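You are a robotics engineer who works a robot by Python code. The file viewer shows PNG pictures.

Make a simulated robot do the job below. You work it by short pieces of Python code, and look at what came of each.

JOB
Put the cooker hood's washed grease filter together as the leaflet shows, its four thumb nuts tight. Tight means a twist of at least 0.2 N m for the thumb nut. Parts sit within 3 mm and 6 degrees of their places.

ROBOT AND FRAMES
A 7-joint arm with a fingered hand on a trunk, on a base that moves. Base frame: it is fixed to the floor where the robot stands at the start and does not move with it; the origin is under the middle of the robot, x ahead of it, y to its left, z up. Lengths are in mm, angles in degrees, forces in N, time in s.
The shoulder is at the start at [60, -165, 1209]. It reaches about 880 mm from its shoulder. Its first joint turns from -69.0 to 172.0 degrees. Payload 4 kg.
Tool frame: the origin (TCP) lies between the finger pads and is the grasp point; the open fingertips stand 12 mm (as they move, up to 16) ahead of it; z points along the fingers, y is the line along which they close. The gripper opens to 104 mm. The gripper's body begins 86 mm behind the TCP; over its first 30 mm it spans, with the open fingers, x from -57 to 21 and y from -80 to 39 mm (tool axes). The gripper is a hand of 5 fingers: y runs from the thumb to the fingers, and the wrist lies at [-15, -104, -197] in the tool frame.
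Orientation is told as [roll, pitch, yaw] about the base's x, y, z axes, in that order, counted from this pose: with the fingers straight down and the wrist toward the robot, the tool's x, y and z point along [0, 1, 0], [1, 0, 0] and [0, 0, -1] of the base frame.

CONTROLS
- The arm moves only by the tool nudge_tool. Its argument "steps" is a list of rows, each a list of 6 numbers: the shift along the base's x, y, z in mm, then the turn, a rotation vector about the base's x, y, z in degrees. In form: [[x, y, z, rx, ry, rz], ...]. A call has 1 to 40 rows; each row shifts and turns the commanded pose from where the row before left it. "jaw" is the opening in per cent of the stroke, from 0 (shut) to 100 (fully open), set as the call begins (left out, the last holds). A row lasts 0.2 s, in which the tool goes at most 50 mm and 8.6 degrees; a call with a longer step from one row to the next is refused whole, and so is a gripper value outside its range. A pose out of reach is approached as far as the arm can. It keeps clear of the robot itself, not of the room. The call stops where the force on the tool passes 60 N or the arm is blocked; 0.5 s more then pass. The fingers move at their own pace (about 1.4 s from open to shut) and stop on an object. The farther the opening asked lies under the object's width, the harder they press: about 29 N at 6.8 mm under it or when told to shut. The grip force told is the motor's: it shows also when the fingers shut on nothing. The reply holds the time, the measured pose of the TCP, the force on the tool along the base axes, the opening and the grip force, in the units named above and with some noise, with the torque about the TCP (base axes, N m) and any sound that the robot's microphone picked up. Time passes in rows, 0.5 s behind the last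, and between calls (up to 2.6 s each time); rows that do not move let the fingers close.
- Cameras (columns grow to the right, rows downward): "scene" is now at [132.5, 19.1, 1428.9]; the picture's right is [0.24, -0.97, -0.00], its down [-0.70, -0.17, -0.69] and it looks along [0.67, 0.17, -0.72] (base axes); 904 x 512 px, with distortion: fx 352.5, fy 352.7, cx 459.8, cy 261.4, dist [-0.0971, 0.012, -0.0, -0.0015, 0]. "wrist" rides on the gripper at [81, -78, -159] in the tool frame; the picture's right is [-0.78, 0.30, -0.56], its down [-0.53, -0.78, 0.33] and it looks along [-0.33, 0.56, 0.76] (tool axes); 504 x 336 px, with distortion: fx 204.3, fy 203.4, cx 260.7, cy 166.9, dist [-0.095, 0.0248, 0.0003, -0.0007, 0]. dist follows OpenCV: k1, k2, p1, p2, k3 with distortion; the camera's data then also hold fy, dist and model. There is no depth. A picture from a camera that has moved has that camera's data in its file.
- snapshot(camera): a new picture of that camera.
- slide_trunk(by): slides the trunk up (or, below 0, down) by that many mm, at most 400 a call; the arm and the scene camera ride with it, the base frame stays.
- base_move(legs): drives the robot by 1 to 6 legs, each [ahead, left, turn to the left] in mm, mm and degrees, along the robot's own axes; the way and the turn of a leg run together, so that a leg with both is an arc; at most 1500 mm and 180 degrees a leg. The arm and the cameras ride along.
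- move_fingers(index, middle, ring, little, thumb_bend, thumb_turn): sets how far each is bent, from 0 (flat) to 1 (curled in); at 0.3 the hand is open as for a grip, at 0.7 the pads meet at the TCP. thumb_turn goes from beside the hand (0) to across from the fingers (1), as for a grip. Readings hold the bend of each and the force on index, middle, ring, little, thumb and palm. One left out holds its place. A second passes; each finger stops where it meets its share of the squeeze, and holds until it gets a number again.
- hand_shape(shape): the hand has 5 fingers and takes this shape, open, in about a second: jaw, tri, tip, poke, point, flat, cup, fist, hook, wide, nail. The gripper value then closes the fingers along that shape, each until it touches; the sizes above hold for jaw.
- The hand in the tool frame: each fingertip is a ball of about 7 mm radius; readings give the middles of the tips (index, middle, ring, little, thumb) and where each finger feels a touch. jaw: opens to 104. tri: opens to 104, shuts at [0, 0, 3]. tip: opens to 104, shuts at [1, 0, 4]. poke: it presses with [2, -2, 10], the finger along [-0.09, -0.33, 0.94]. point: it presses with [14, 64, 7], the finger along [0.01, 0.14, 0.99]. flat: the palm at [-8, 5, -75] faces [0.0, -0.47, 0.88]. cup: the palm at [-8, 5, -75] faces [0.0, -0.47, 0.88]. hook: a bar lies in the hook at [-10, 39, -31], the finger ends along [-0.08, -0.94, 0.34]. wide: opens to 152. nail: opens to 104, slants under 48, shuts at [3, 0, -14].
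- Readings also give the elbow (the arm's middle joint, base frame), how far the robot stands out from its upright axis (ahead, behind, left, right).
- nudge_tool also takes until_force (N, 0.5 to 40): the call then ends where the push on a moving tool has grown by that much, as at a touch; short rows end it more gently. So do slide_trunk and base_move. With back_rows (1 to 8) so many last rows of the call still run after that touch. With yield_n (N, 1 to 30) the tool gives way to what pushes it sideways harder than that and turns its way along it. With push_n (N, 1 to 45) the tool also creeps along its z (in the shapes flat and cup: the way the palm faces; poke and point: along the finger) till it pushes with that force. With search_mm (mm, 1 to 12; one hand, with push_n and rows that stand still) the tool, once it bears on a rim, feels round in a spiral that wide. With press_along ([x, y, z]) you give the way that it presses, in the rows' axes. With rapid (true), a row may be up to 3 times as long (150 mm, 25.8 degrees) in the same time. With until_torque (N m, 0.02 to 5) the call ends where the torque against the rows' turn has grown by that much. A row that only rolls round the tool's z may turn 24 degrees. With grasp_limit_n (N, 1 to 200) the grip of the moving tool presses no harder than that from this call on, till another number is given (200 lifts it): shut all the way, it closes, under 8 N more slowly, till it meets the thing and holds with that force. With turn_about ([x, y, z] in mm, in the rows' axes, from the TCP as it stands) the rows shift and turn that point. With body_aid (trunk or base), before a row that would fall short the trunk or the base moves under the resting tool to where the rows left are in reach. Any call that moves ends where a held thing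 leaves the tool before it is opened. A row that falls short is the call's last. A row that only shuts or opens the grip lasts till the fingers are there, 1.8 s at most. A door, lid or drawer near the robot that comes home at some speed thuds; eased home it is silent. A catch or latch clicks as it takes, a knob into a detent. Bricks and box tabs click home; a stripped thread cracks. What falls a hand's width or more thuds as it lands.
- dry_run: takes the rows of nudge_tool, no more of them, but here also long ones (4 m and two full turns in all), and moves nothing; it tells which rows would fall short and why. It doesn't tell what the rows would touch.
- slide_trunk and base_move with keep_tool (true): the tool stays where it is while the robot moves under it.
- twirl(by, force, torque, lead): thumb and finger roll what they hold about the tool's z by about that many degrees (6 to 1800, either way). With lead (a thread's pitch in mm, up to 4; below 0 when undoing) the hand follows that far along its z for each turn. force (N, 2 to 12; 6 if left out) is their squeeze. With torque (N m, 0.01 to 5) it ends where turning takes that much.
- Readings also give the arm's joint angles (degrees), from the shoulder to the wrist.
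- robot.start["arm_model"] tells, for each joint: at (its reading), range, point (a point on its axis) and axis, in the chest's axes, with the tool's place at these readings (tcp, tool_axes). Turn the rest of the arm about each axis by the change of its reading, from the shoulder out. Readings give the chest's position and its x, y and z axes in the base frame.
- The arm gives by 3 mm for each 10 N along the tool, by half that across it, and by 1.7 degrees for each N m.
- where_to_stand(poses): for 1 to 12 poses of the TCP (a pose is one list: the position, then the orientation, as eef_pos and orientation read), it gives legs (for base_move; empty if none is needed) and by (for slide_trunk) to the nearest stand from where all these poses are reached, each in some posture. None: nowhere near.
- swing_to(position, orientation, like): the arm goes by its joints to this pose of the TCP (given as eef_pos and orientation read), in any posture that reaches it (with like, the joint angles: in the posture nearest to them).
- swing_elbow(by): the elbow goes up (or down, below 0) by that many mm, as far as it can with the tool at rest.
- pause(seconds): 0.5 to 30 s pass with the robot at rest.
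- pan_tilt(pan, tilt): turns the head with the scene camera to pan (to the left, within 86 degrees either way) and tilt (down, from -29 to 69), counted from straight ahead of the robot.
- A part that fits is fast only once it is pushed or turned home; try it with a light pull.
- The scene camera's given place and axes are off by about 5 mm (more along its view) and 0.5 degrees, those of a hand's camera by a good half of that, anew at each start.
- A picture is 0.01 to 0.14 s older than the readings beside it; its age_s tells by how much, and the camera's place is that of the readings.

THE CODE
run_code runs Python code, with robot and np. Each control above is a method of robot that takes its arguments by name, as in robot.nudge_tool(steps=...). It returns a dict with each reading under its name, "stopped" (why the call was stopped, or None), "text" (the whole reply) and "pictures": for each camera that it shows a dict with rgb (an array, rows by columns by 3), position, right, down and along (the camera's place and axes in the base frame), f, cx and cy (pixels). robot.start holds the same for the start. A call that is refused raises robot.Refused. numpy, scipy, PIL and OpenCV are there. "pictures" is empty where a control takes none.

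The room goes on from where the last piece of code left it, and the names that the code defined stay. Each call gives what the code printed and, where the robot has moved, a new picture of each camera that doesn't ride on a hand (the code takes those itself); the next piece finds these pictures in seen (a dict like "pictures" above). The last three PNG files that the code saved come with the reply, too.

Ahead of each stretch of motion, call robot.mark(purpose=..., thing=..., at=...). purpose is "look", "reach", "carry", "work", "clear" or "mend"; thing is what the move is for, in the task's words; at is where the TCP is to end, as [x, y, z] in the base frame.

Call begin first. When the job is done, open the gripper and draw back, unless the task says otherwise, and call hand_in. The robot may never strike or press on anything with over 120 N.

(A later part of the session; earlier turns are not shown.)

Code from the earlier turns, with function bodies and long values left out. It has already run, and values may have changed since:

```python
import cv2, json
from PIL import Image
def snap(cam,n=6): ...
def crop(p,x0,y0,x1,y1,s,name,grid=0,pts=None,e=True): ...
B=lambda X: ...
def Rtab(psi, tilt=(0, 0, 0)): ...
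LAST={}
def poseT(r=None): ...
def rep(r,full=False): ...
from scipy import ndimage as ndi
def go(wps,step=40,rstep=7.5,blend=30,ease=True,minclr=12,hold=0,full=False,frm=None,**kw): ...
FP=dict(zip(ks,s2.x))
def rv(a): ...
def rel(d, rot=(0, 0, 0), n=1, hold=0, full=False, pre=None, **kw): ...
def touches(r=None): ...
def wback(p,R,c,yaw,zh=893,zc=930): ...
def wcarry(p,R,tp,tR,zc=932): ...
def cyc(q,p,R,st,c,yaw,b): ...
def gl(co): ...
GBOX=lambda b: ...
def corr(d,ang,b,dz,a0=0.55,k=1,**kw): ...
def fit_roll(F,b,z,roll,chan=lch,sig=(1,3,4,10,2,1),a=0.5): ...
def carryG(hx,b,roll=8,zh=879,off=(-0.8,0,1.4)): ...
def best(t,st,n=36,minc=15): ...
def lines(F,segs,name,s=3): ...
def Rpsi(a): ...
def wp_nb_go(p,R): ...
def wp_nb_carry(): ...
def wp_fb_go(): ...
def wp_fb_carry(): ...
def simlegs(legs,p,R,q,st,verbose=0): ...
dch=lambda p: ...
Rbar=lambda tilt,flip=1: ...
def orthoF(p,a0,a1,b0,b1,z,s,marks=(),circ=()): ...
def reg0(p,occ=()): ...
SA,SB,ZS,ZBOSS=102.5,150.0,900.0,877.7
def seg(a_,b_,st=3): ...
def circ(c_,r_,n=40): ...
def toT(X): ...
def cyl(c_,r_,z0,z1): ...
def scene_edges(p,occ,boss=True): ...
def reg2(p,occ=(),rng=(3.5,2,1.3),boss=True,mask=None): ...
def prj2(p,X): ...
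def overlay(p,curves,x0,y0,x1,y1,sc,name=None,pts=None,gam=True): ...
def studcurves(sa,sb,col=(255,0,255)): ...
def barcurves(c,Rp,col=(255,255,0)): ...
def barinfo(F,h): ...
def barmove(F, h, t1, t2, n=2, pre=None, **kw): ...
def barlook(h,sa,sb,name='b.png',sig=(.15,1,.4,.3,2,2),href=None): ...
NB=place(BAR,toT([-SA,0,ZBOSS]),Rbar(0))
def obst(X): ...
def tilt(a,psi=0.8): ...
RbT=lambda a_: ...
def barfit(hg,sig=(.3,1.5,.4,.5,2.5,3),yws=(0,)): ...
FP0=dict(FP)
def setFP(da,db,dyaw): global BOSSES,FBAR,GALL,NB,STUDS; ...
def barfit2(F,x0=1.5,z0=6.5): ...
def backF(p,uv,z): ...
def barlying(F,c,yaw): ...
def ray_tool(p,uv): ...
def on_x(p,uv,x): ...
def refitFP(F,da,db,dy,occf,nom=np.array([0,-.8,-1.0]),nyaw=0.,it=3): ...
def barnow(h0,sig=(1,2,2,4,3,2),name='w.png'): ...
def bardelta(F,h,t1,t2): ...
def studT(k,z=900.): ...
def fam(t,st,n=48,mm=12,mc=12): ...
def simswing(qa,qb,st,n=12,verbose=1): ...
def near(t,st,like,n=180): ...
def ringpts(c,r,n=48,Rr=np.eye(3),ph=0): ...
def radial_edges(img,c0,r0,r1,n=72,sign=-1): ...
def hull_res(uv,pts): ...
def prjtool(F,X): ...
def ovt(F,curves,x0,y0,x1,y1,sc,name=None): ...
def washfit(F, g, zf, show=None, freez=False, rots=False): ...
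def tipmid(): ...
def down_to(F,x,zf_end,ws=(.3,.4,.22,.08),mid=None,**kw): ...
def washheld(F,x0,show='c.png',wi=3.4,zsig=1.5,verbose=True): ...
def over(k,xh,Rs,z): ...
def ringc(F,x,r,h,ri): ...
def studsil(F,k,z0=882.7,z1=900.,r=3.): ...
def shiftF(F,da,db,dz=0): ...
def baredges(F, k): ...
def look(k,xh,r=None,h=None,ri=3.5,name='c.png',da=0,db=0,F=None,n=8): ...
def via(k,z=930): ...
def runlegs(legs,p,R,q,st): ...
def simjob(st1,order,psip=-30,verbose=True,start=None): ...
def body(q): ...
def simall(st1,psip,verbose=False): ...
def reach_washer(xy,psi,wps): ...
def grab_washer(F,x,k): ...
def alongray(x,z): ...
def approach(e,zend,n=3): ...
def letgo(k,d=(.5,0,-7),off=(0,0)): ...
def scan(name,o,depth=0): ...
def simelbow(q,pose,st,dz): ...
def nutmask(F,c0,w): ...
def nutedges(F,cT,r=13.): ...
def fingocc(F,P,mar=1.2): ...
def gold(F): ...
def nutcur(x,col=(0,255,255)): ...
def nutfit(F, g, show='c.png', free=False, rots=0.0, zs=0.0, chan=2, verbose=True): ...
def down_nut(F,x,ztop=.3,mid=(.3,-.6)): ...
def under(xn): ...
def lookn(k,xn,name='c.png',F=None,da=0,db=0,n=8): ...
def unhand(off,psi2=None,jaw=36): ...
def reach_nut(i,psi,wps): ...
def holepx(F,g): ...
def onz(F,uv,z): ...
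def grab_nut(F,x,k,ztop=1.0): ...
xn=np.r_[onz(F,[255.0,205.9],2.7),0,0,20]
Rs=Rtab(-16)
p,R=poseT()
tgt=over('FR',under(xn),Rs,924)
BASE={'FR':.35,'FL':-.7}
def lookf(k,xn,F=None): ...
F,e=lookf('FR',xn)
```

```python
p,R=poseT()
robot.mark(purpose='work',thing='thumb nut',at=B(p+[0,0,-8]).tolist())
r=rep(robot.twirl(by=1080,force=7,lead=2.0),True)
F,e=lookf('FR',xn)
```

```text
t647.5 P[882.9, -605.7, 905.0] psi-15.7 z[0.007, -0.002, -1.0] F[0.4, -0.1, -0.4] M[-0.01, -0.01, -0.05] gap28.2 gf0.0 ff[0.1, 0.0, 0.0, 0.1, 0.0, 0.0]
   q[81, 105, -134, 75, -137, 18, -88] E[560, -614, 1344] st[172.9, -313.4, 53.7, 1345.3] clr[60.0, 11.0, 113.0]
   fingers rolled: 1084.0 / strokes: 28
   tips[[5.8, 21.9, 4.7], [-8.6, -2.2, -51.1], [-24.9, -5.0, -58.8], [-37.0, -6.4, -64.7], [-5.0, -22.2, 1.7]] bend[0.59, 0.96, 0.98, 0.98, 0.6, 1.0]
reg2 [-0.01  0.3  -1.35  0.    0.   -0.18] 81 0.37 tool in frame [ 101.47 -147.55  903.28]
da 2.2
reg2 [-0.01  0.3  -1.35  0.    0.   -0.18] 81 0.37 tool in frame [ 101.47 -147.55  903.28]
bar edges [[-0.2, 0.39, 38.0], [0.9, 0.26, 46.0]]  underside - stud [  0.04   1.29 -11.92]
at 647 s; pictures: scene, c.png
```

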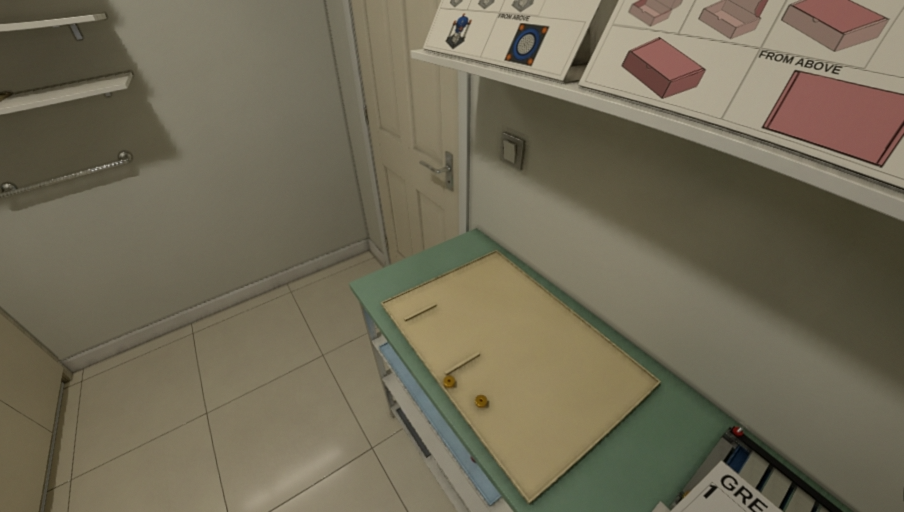

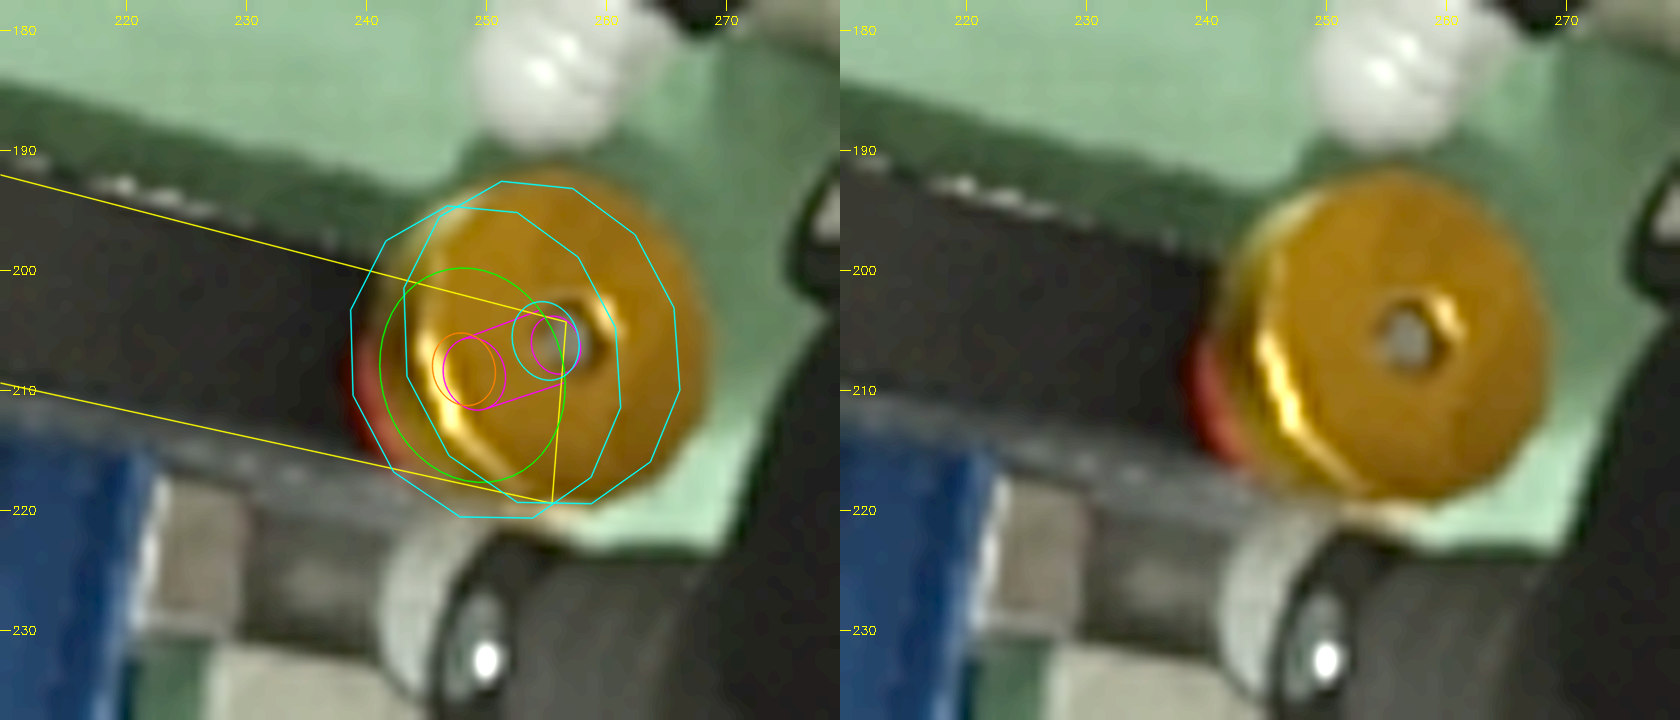

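```python
def recentre(F,k,ztool,off=(0,0)):
    t,R=F['tool'];cs=R.T@(studT(k,900)+np.r_[off,0]-t);d=R@np.array([cs[0]-.1,cs[1]+.5,0]);d[2]=ztool-t[2];print('stud in tool',cs.round(2),'move',d.round(2))
    return d
d=recentre(F,'FR',901.5)
rep(robot.nudge_tool(steps=[B(d).tolist()+[0,0,0]]))
r=rep(robot.twirl(by=720,force=11,lead=1.25),True)
F,e=lookf('FR',xn)
```

```text
stud in tool [-2.67 -0.49  3.28] move [-0.75 -2.67 -1.78]
t648.0 P[881.4, -607.8, 903.1] psi-15.7 z[0.007, -0.002, -1.0] F[-0.1, 0.4, -0.5] M[0.04, -0.02, 0.03] gap30.1 gf0.1 ff[0.0, 0.0, 0.0, 0.1, 0.0, 0.0]
   q[81, 104, -135, 74, -138, 17, -88] E[559, -617, 1342] st[172.9, -313.5, 53.7, 1345.3] clr[59.0, 11.0, 113.0]
   joints allow a turn about the tool's z of: [110.0, -70.0]
t700.6 P[888.2, -601.3, 902.2] psi-27.8 z[0.008, -0.004, -1.0] F[1.3, 3.9, -0.1] M[0.01, -0.03, -0.06] gap3.8 gf9.1 ff[5.5, 0.0, 0.1, 0.1, 6.9, 0.1]
   q[82, 102, -134, 75, -136, 28, -79] E[568, -603, 1339] st[173.0, -312.6, 53.7, 1345.1] clr[67.0, 8.0, 106.0]
   STOP the grip shut on nothing
   mean force: [-1.0, 3.17, 0.08] / touch: [[-0.9, -1.9, 6.2], -, -, -, [-1.0, -9.1, 2.4]] / fingers rolled: 465.0 / strokes: 11 / stopped: the grip shut on nothing
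   tips[[2.0, -0.9, 1.7], [-8.3, -3.1, -58.6], [-25.6, -3.9, -65.8], [-36.7, -5.2, -71.4], [2.4, -11.6, 1.7]] bend[0.72, 1.0, 1.0, 1.0, 0.65, 1.0]
reg2 [ 0.01  2.32 -1.07  0.01  0.    0.17] 63 0.35 tool in frame [ 108.22 -139.73  901.88]
da 3.55
reg2 [ 0.01  2.32 -1.07  0.01  0.    0.17] 63 0.35 tool in frame [ 108.22 -139.73  901.88]
bar edges [[0.2, 0.44, 32.0], [0.5, 0.28, 43.0]]  underside - stud [  7.93   9.35 -13.33]
at 701 s; pictures: scene, c.png
```

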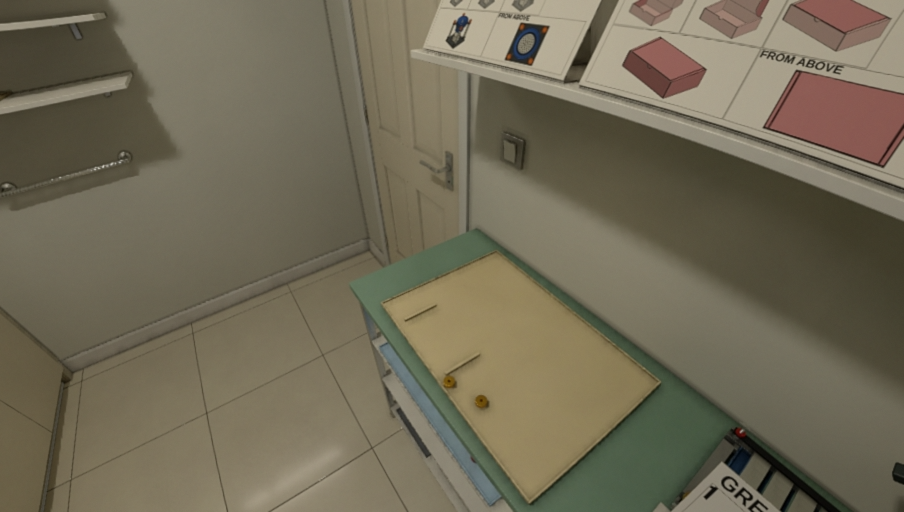

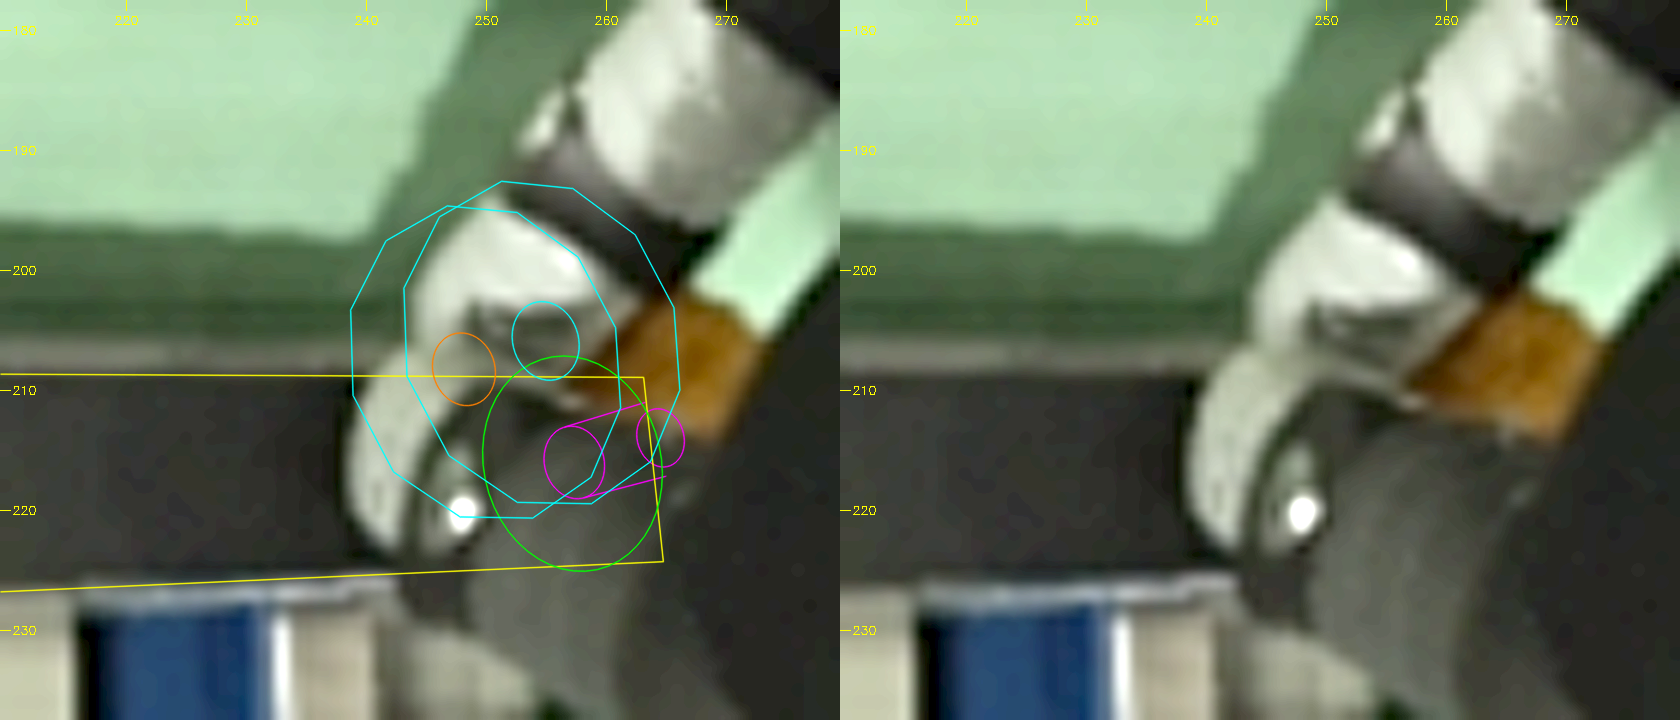

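```python
print(LAST['text'][-500:])
p,R=poseT()
robot.mark(purpose='mend',thing='thumb nut',at=B(studT('FR',901)).tolist())
rep(robot.nudge_tool(steps=[[0]*6]*2,jaw=38),True)
F,e=lookf('FR',xn)
Image.fromarray(F['rgb']).resize((1512,1008),Image.BICUBIC).save('w.png')
```

```text
ch: [[-0.9, -1.9, 6.2], -, -, -, [-1.0, -9.1, 2.4]]
joint angles: [81.8, 102.2, -134.1, 75.2, -135.8, 27.9, -78.7]
elbow: [628.0, -540.6, 1338.9]
trunk travel left (down, up): [-840.0, 70.0]
robot x, y, heading: [196.5, -292.9, 59.6]
stands out: [240.0, 240.0, 240.0, 797.0]
chest position: [204.7, -292.8, 1345.1]
chest axes: [[0.5046, 0.8633, -0.001], [-0.8633, 0.5046, 0.0049], [0.0047, -0.0016, 1.0]]
head pan, tilt: [0.3, 39.5]
fingers rolled: 465.0
strokes: 11
stopped: the grip shut on nothing
t703.0 P[886.8, -599.2, 903.1] psi-27.8 z[0.007, -0.006, -1.0] F[-0.5, 0.5, -0.6] M[0.01, 0.01, 0.01] gap41.9 gf0.1 ff[0.1, 0.0, 0.0, 0.0, 0.0, 0.0]
   q[82, 102, -134, 75, -136, 28, -79] E[570, -607, 1338] st[171.8, -312.7, 53.7, 1345.2] clr[67.0, 9.0, 106.0]
   mean force: [0.02, 0.82, -0.36] / joints allow a turn about the tool's z of: [90.0, -80.0]
   tips[[-0.3, 27.3, 4.6], [-8.9, -3.5, -47.6], [-24.9, -6.3, -56.5], [-36.0, -7.6, -62.1], [0.3, -27.5, 2.3]] bend[0.54, 0.93, 0.95, 0.96, 0.54, 1.0]
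reg2 [ 0.01  2.22 -1.41  0.    0.    0.14] 49 0.3 tool in frame [ 107.23 -139.57  900.9 ]
da 0.1
reg2 [ 0.01  2.22 -1.41  0.    0.    0.14] 49 0.3 tool in frame [ 107.23 -139.57  900.9 ]
bar edges [[-1.4, 0.0, 32.0], [0.8, 0.11, 43.0]]  underside - stud [  3.49   9.47 -14.31]
at 703 s; pictures: scene, c.png, w.png
```

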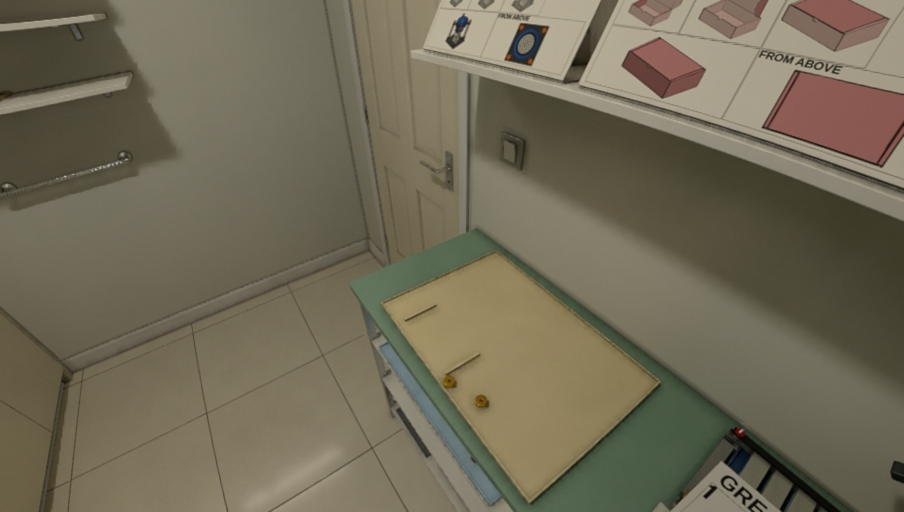

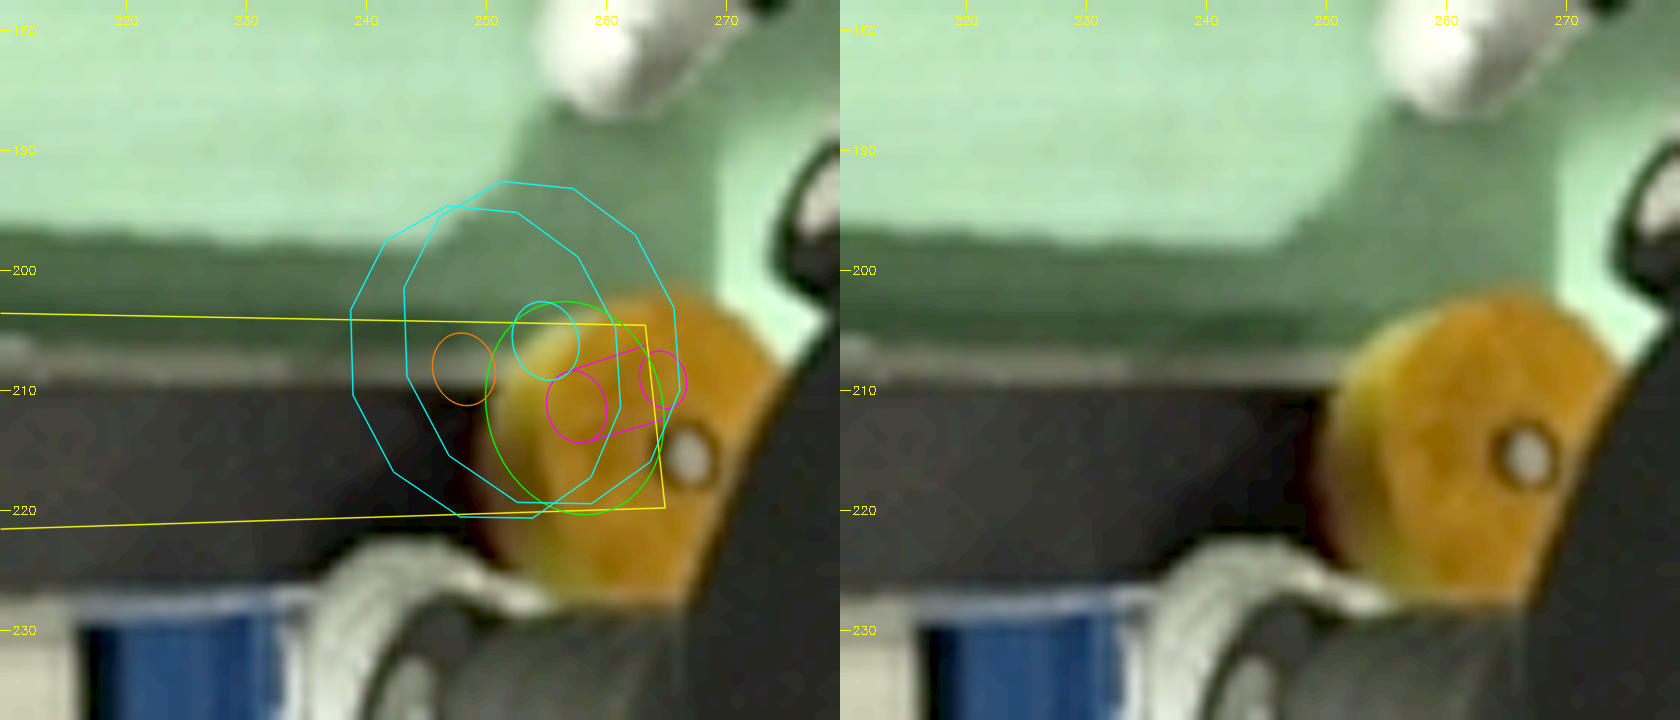

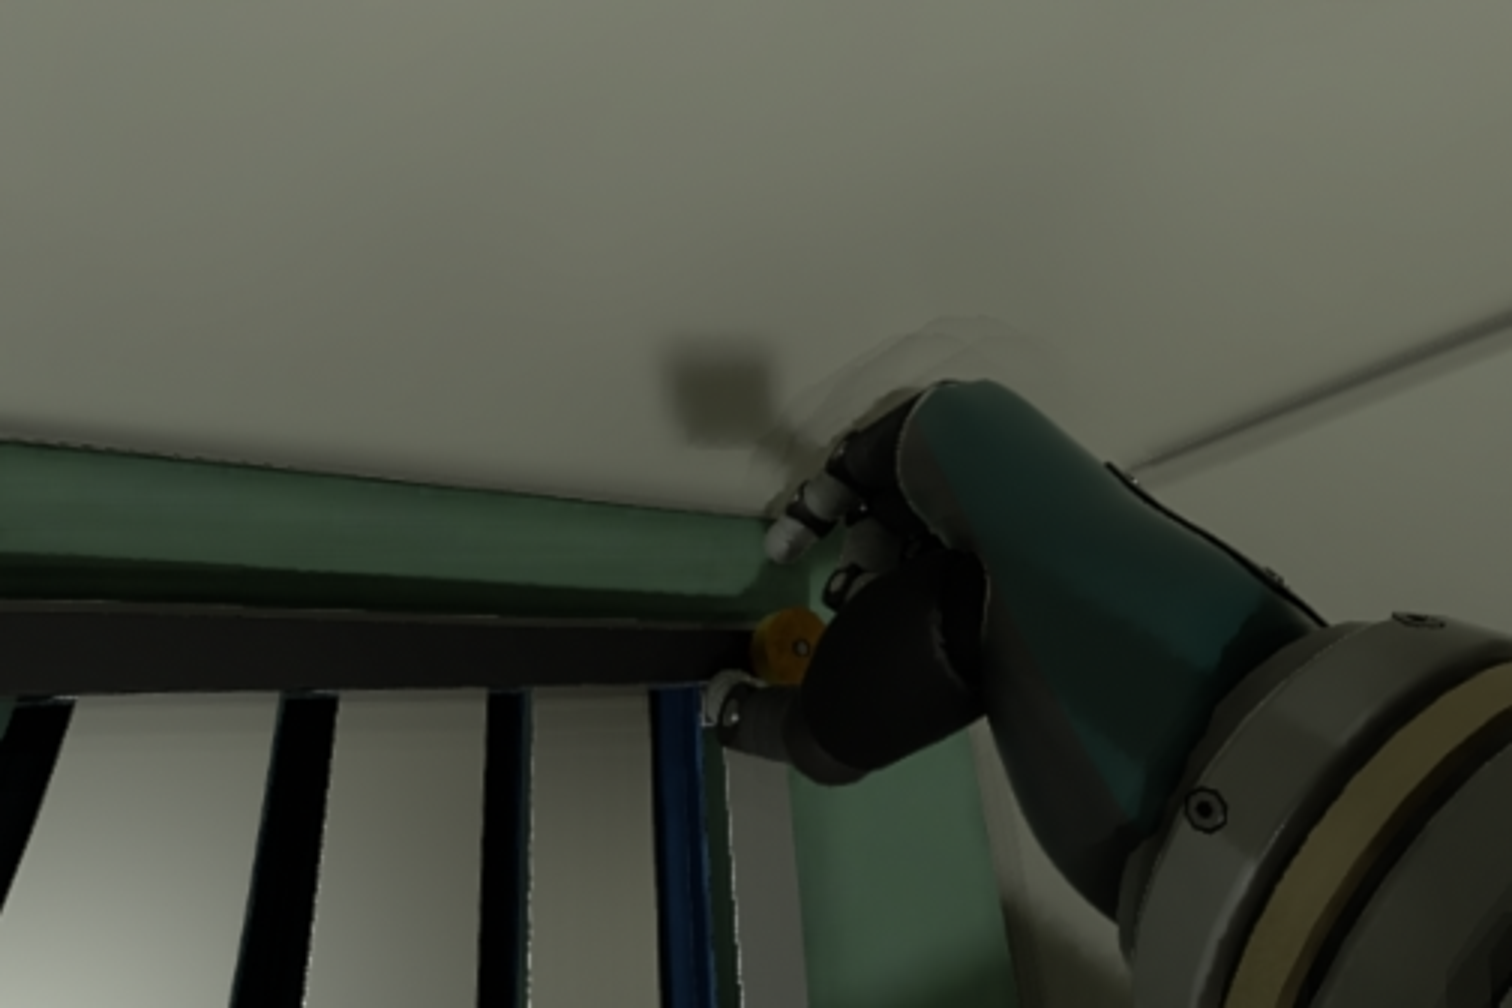

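```python
def studpx(F,uv0,w=3):
    I=F['rgbf'];Bc=ndi.gaussian_filter(I[...,2],1.0);y0,x0=int(round(uv0[1])),int(round(uv0[0]))
    S_=cv2.resize(Bc[y0-w:y0+w+1,x0-w:x0+w+1],None,fx=10,fy=10,interpolation=cv2.INTER_CUBIC);j=np.unravel_index(S_.argmax(),S_.shape)
    return np.array([x0-w+(j[1]+.5)/10-.5,y0-w+(j[0]+.5)/10-.5])
uv=studpx(F,[266.8,215.5]);t,R=F['tool'];cs=onz(F,uv,t[2]-900);print(uv,cs)
R2=rv([0,0,12])@R;d=R@cs-R2@np.array([.1,-.5,cs[2]]);d[2]=899.8-t[2];print(d)
rows=[B(d*w).tolist()+[0,0,12*w] for w in (.3,.4,.3)]
rep(robot.nudge_tool(steps=rows),True)
F=snap('wrist',8);uv=studpx(F,prjtool(F,[.1,-.5,-.2])[0]);print(uv,onz(F,uv,-.2))
Image.fromarray(ovt(F,nutcur([.1,-.5,-.2,0,0,20]),220,175,290,235,12)).save('c.png')
```

```text
[267.05 215.65] [-15.97140866  -4.13208764   0.89687787]
[-10.65020612 -12.43566188  -1.09687787]
t704.3 P[876.7, -614.8, 900.5] psi-15.7 z[0.008, -0.002, -1.0] F[-0.3, 0.3, -0.1] M[-0.02, -0.02, 0.02] gap41.9 gf0.0 ff[0.0, 0.0, 0.0, 0.0, 0.0, 0.0]
   q[79, 104, -135, 74, -142, 16, -82] E[560, -613, 1346] st[173.1, -314.1, 53.7, 1347.5] clr[56.0, 17.0, 109.0]
   joints allow a turn about the tool's z of: [110.0, -70.0]
   tips[[-0.3, 27.3, 4.6], [-8.9, -3.5, -47.6], [-24.9, -6.3, -56.5], [-36.0, -7.6, -62.1], [0.3, -27.5, 2.3]] bend[0.54, 0.93, 0.95, 0.96, 0.54, 1.0]
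[252.65 202.85] [ 3.32066335 -0.83280851 -0.2       ]
at 704 s; pictures: scene, c.png
```

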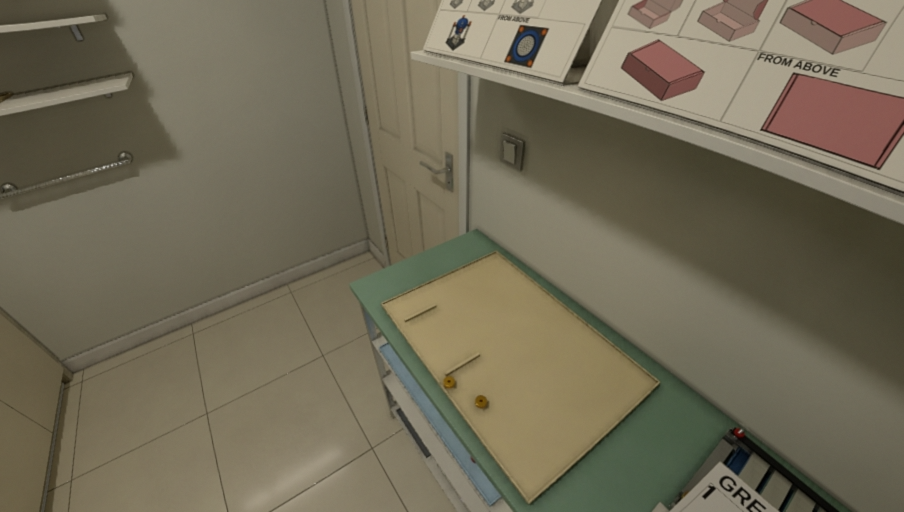

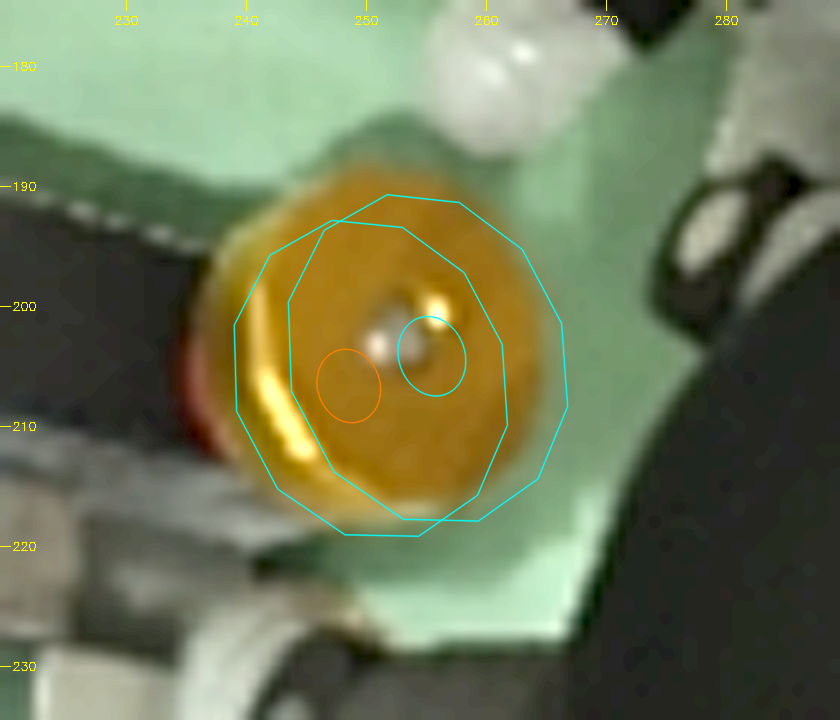

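```python
cs=onz(F,[252.9,202.3],-1.0);p,R=poseT();d=R@np.array([cs[0]-.2,cs[1]+.5,0]);print(cs,d)
rep(robot.nudge_tool(steps=[B(d).tolist()+[0,0,0]],jaw=30))
robot.mark(purpose='work',thing='thumb nut',at=B(p+d).tolist())
r=rep(robot.nudge_tool(steps=[[0]*6]*3,jaw=0,grasp_limit_n=22),True);print(touches())
F=snap('wrist',8)
Image.fromarray(ovt(F,nutcur([.2,-.5,-1,0,0,20]),220,175,290,235,12)).save('c.png')
```

```text
[ 3.6521156 -0.6147244 -1.       ] [ 0.823704    3.35436649 -0.00100115]
t704.9 P[876.3, -610.6, 901.3] psi-15.7 z[0.008, -0.002, -1.0] F[0.2, -0.3, 0.7] M[0.03, -0.0, 0.0] gap36.2 gf2.2 ff[0.0, 0.0, 0.0, 0.1, 0.0, 0.1]
   q[79, 104, -135, 74, -142, 16, -82] E[562, -614, 1346] st[173.3, -313.8, 53.7, 1347.5] clr[57.0, 16.0, 109.0]
   joints allow a turn about the tool's z of: [110.0, -70.0]
t706.8 P[877.7, -612.3, 901.9] psi-15.8 z[0.006, -0.005, -1.0] F[0.7, -0.6, 0.2] M[-0.01, -0.03, -0.1] gap19.1 gf22.2 ff[20.7, 0.0, 0.0, 0.0, 19.8, 0.0]
   q[79, 104, -135, 74, -142, 16, -82] E[562, -614, 1346] st[171.5, -314.2, 53.7, 1347.2] clr[56.0, 18.0, 111.0]
   mean force: [0.44, -0.24, 0.17] / touch: [[0.4, 11.0, 3.9], -, -, -, [0.1, -14.0, 2.6]] / joints allow a turn about the tool's z of: [110.0, -70.0]
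   tips[[-0.7, 14.7, 4.4], [-8.2, -3.4, -55.9], [-25.0, -6.4, -62.7], [-35.9, -6.8, -69.3], [1.5, -18.7, 1.9]] bend[0.64, 0.99, 1.0, 1.0, 0.6, 1.0]
[[0.4, 11.0, 3.9], None, None, None, [0.1, -14.0, 2.6]]
at 707 s; pictures: scene, c.png
```

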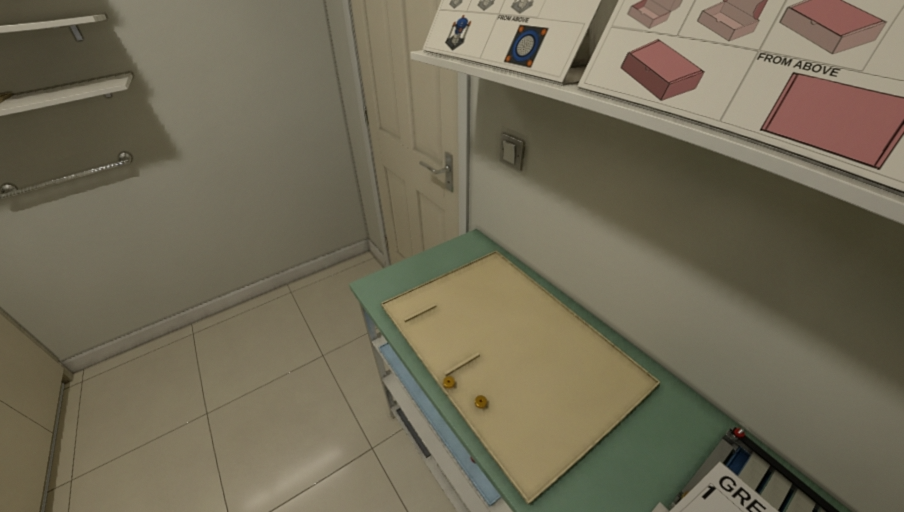

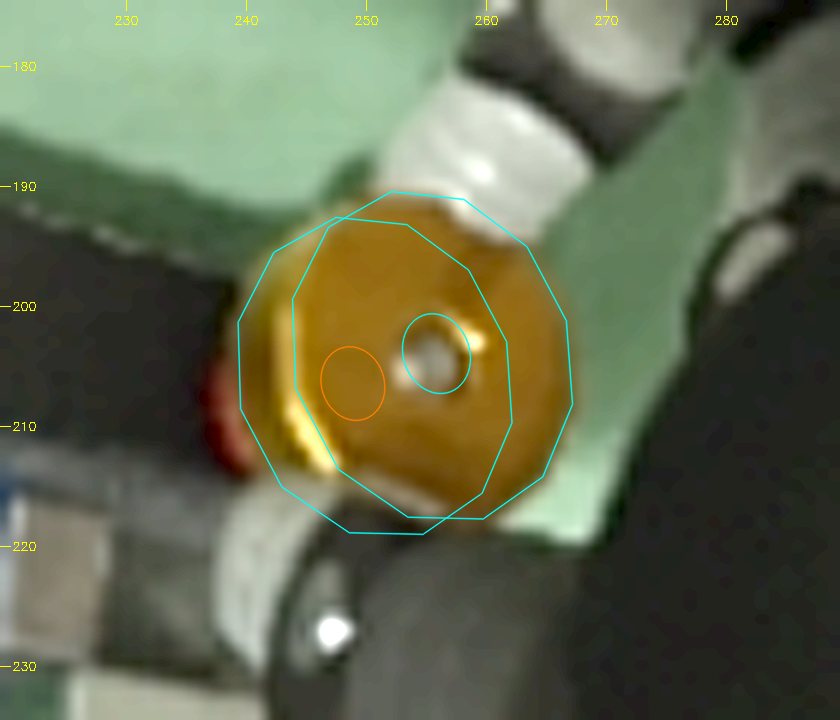

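```python
Fa=F
r=rep(robot.nudge_tool(steps=[[0,0,0,0,0,-2.]]*18,until_torque=0.39),True);print(touches())
F=snap('wrist',8)
Image.fromarray(np.hstack([ovt(V,[],225,180,285,230,13) for V in (Fa,F)])).save('c.png')
```

```text
t712.5 P[880.9, -616.3, 902.2] psi-48.3 z[0.004, -0.01, -1.0] F[4.8, -5.1, -3.7] M[0.01, 0.01, -0.01] gap7.7 gf22.5 ff[0.0, 0.1, 0.0, 0.0, 0.0, 0.0]
   q[78, 98, -132, 74, -128, 40, -66] E[584, -592, 1344] st[173.0, -315.2, 53.7, 1347.5] clr[76.0, 24.0, 92.0]
   STOP stopped in row 17: the held thing left the tool; the commanded pose is now the measured one
   joints allow a turn about the tool's z of: [70.0, -100.0] / stopped in row 17: the held thing left the tool; the commanded pose is now the measured one
   tips[[1.9, 4.4, 1.6], [-7.9, -2.5, -60.0], [-24.8, -5.0, -66.3], [-36.2, -4.5, -71.2], [11.6, 7.0, -4.7]] bend[0.71, 1.0, 1.0, 1.0, 0.73, 0.97]
[None, None, None, None, None]
at 713 s; pictures: scene, c.png
```

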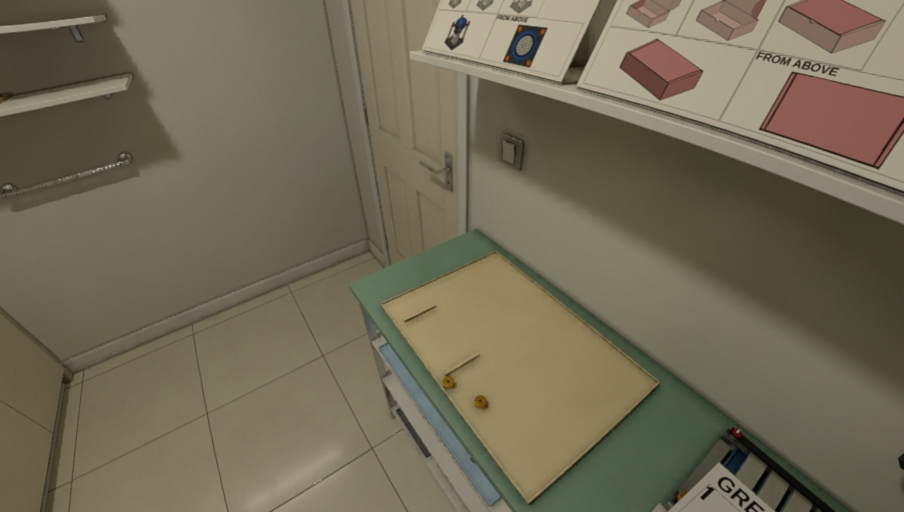

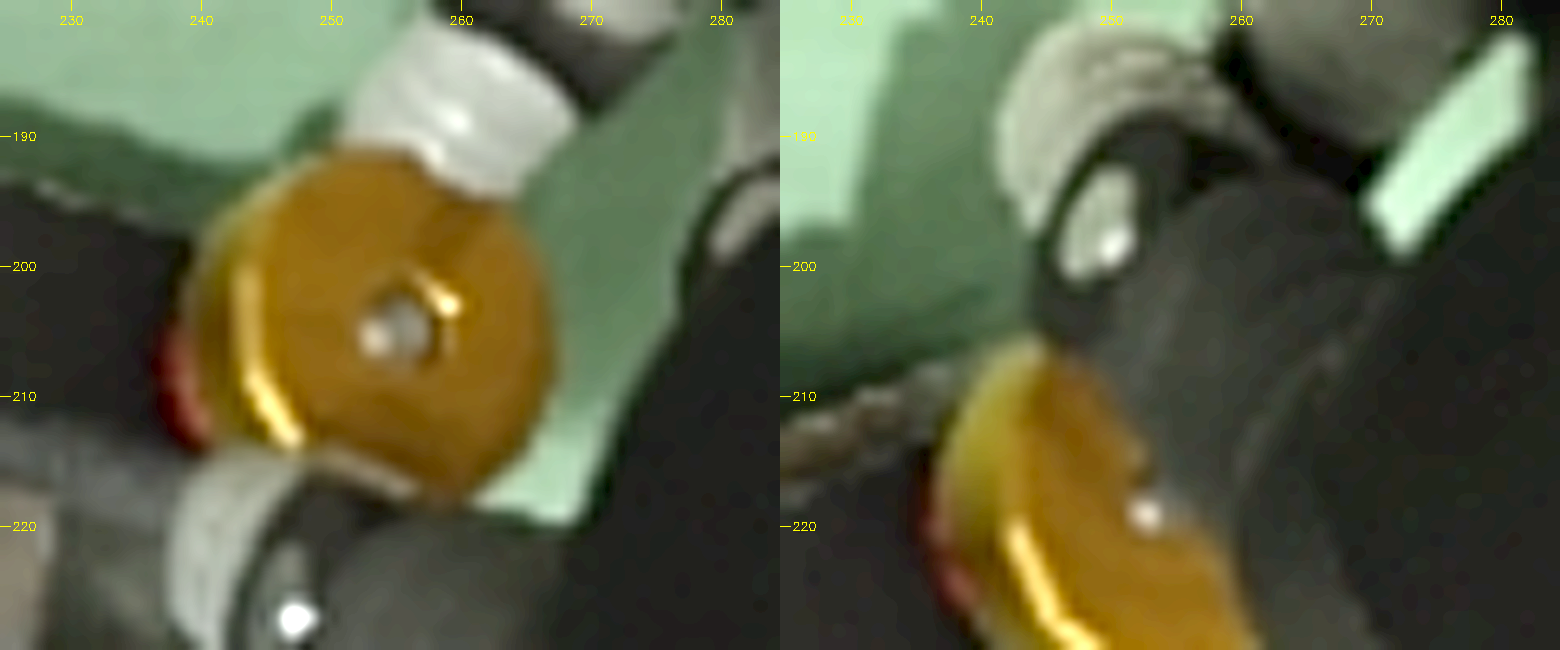

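```python
p,R=poseT()
robot.mark(purpose='mend',thing='thumb nut',at=B(p+[-6,2,26]).tolist())
rep(robot.nudge_tool(steps=[[0,0,6,0,0,0],[0,0,8,0,0,0]]),True)
go([(p+[-6,2,28],Rtab(-25))],step=8,jaw=40,hold=2,full=True)
F=snap('wrist',8);S=snap('scene',6)
Image.fromarray(F['rgb']).resize((1512,1008),Image.BICUBIC).save('w.png')
Image.fromarray(crop(S,620,400,904,512,5,None,grid=20)).save('s.png')
```

```text
t713.8 P[879.1, -612.5, 915.1] psi-48.3 z[0.005, -0.008, -1.0] F[-0.6, -0.0, 0.3] M[-0.01, -0.01, 0.0] gap1.0 gf21.9 ff[0.0, 0.0, 0.1, 0.0, 0.1, 0.1]
   q[77, 100, -128, 76, -128, 42, -68] E[579, -595, 1348] st[172.1, -313.0, 53.7, 1349.0] clr[81.0, 25.0, 95.0]
   joints allow a turn about the tool's z of: [80.0, -110.0]
   tips[[1.8, 4.2, 2.6], [-7.5, -3.4, -52.2], [-25.1, -6.9, -59.9], [-35.7, -7.6, -66.2], [10.0, 3.6, -0.7]] bend[0.71, 0.96, 0.98, 0.99, 0.77, 0.98]
t715.5 P[874.3, -616.5, 931.3] psi-25.0 z[0.003, -0.007, -1.0] F[-0.2, 0.0, 0.2] M[-0.0, -0.04, -0.02] gap43.4 gf0.0 ff[0.0, 0.1, 0.0, 0.0, 0.0, 0.1]
   q[72, 107, -124, 79, -134, 26, -84] E[551, -621, 1362] st[171.8, -313.3, 53.7, 1348.9] clr[72.0, 22.0, 110.0]
   mean force: [0.08, 0.08, 0.19] / joints allow a turn about the tool's z of: [110.0, -90.0]
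   tips[[0.5, 27.3, 4.0], [-8.1, -2.8, -48.1], [-25.8, -6.6, -55.0], [-35.9, -8.6, -62.4], [0.8, -29.0, 2.5]] bend[0.53, 0.93, 0.95, 0.96, 0.53, 1.0]
at 715 s; pictures: scene, w.png, s.png
```

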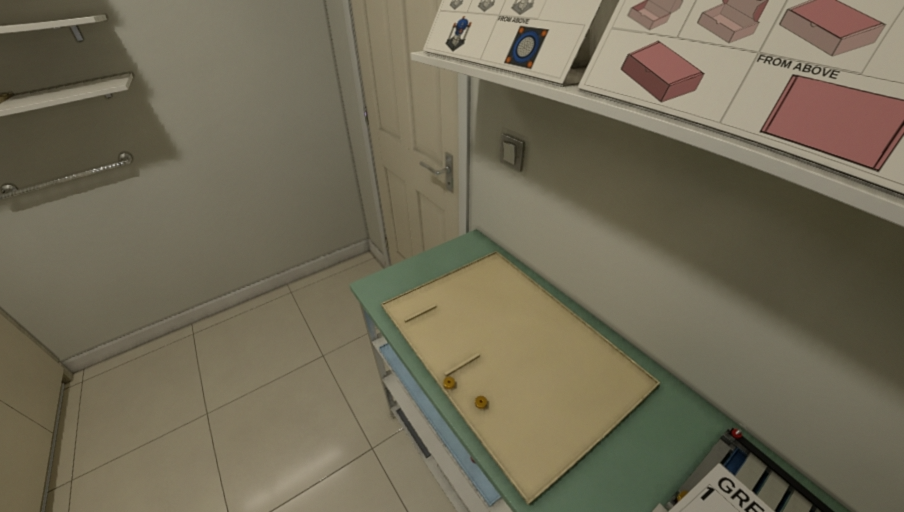

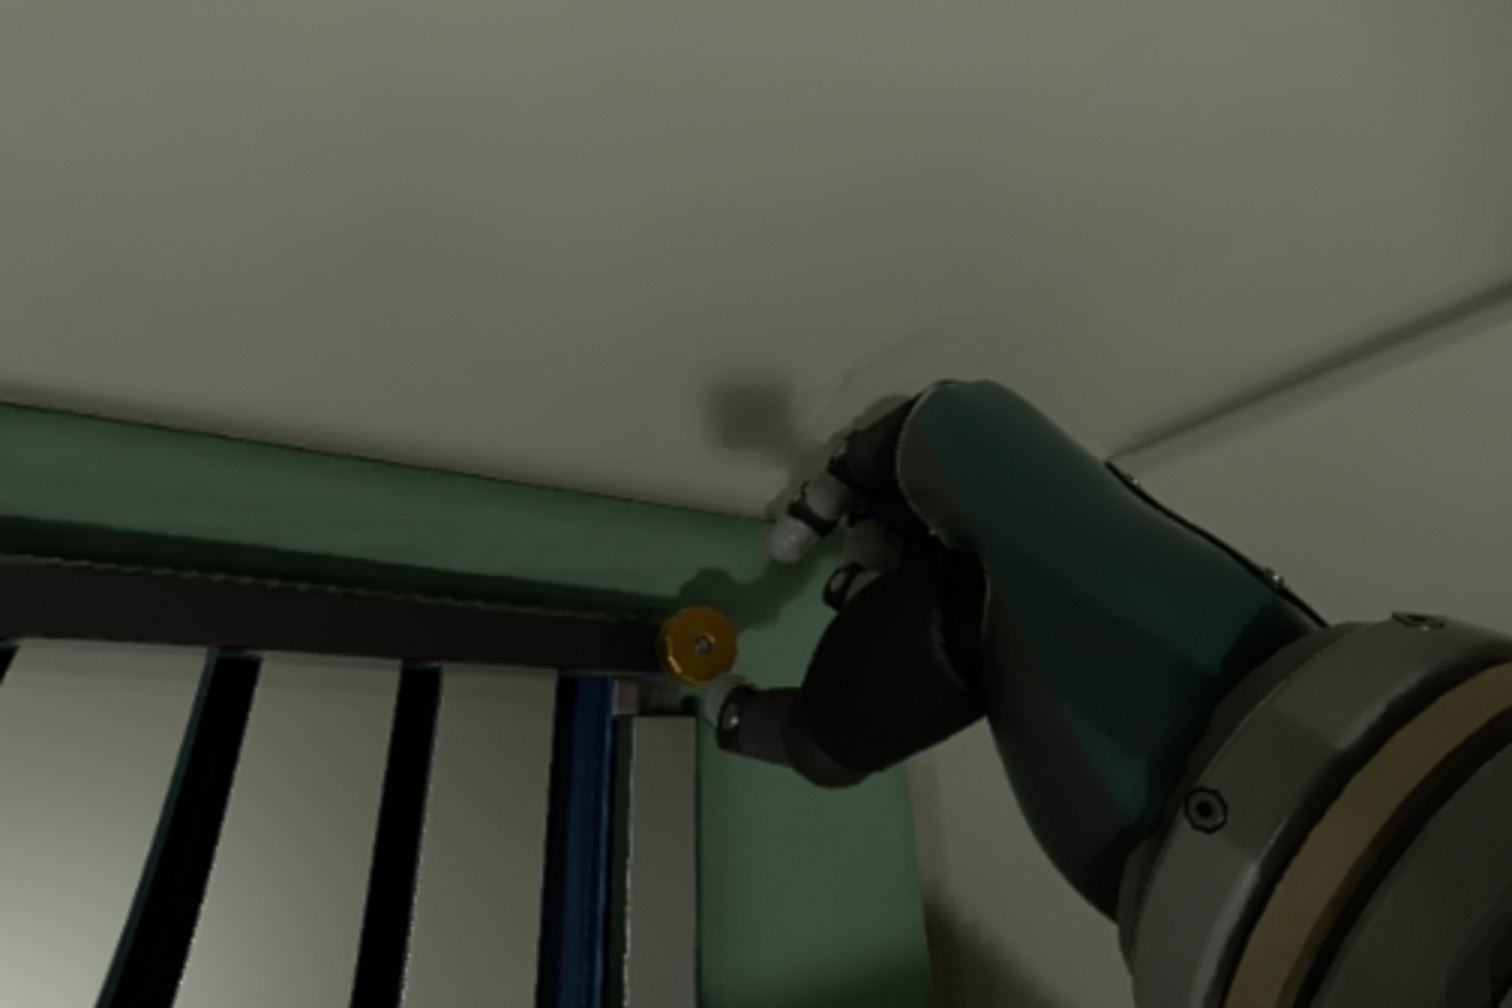

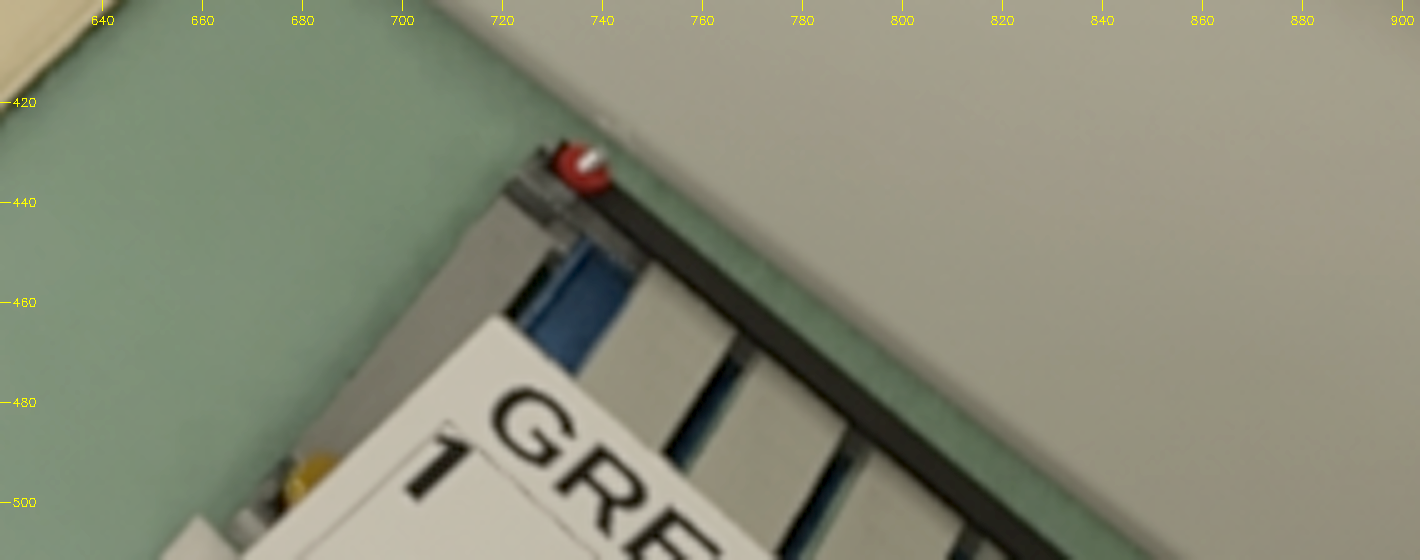

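```python
import inspect
F=snap('wrist',8);S=snap('scene',6)
Image.fromarray(F['rgb']).resize((1512,1008),Image.BICUBIC).save('w.png')
Image.fromarray(S['rgb']).resize((1808,1024),Image.BICUBIC).save('s.png')
print(poseT(), FP, FP0, SA, SB, BASE)
```

```text
(array([ 874.2514988 , -616.46120466,  931.3       ]), array([[ 0.42263732,  0.90629536,  0.00253252],
       [ 0.90628378, -0.42261247, -0.00695818],
       [-0.00523589,  0.00523596, -0.99997258]])) {'uc': np.float64(781.5374206338479), 'vc': np.float64(-458.1735121248179), 'yaw': np.float64(-0.23930695076646769), 'p': np.float64(45.96365392203718), 'wb': np.float64(13.302419190673717), 'ba0': np.float64(98.40713070048555), 'ba1': np.float64(108.43926225284869), 'zb': np.float64(873.4116310386223), 'wr': np.float64(4.51640450307979), 'ra0': np.float64(82.23017846971175), 'ra1': np.float64(93.9951826763198), 'zr': np.float64(862.4018962800536), 'su': np.float64(102.63221414722945), 'sv': np.float64(148.71690114968618), 'zs': np.float64(900.2062622619335), 'zbo': np.float64(879.0815786766211), 's0': np.float64(140.34283840351696), 's1': np.float64(164.99448444200016), 'sa': np.float64(80.77362996693144), 'zsb': np.float64(865.2963526072048), 'w0': np.float64(111.46479919454791), 'w1': np.float64(116.38401732332292), 'wv': np.float64(165.84911355728337), 'zw': np.float64(870.4233437053695), 'l1': np.float64(81.86369862801614), 'z1': np.float64(851.7463152476026), 'l2': np.float64(95.61834278076105), 'z2': np.float64(866.2825619808705)} {'uc': np.float64(799.8479953320542), 'vc': np.float64(-458.73683553623846), 'yaw': np.float64(0.8272481545263949), 'p': np.float64(45.96365392203718), 'wb': np.float64(13.302419190673717), 'ba0': np.float64(98.40713070048555), 'ba1': np.float64(108.43926225284869), 'zb': np.float64(873.4116310386223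), 'wr': np.float64(4.51640450307979), 'ra0': np.float64(82.23017846971175), 'ra1': np.float64(93.9951826763198), 'zr': np.float64(862.4018962800536), 'su': np.float64(102.63221414722945), 'sv': np.float64(148.71690114968618), 'zs': np.float64(900.2062622619335), 'zbo': np.float64(879.0815786766211), 's0': np.float64(140.34283840351696), 's1': np.float64(164.99448444200016), 'sa': np.float64(80.77362996693144), 'zsb': np.float64(865.2963526072048), 'w0': np.float64(111.46479919454791), 'w1': np.float64(116.38401732332292), 'wv': np.float64(165.84911355728337), 'zw': np.float64(870.4233437053695), 'l1': np.float64(81.86369862801614), 'z1': np.float64(851.7463152476026), 'l2': np.float64(95.61834278076105), 'z2': np.float64(866.2825619808705)} 102.5 150.0 {'FR': 0.35, 'FL': -0.7}
at 715 s; pictures: w.png, s.png
```

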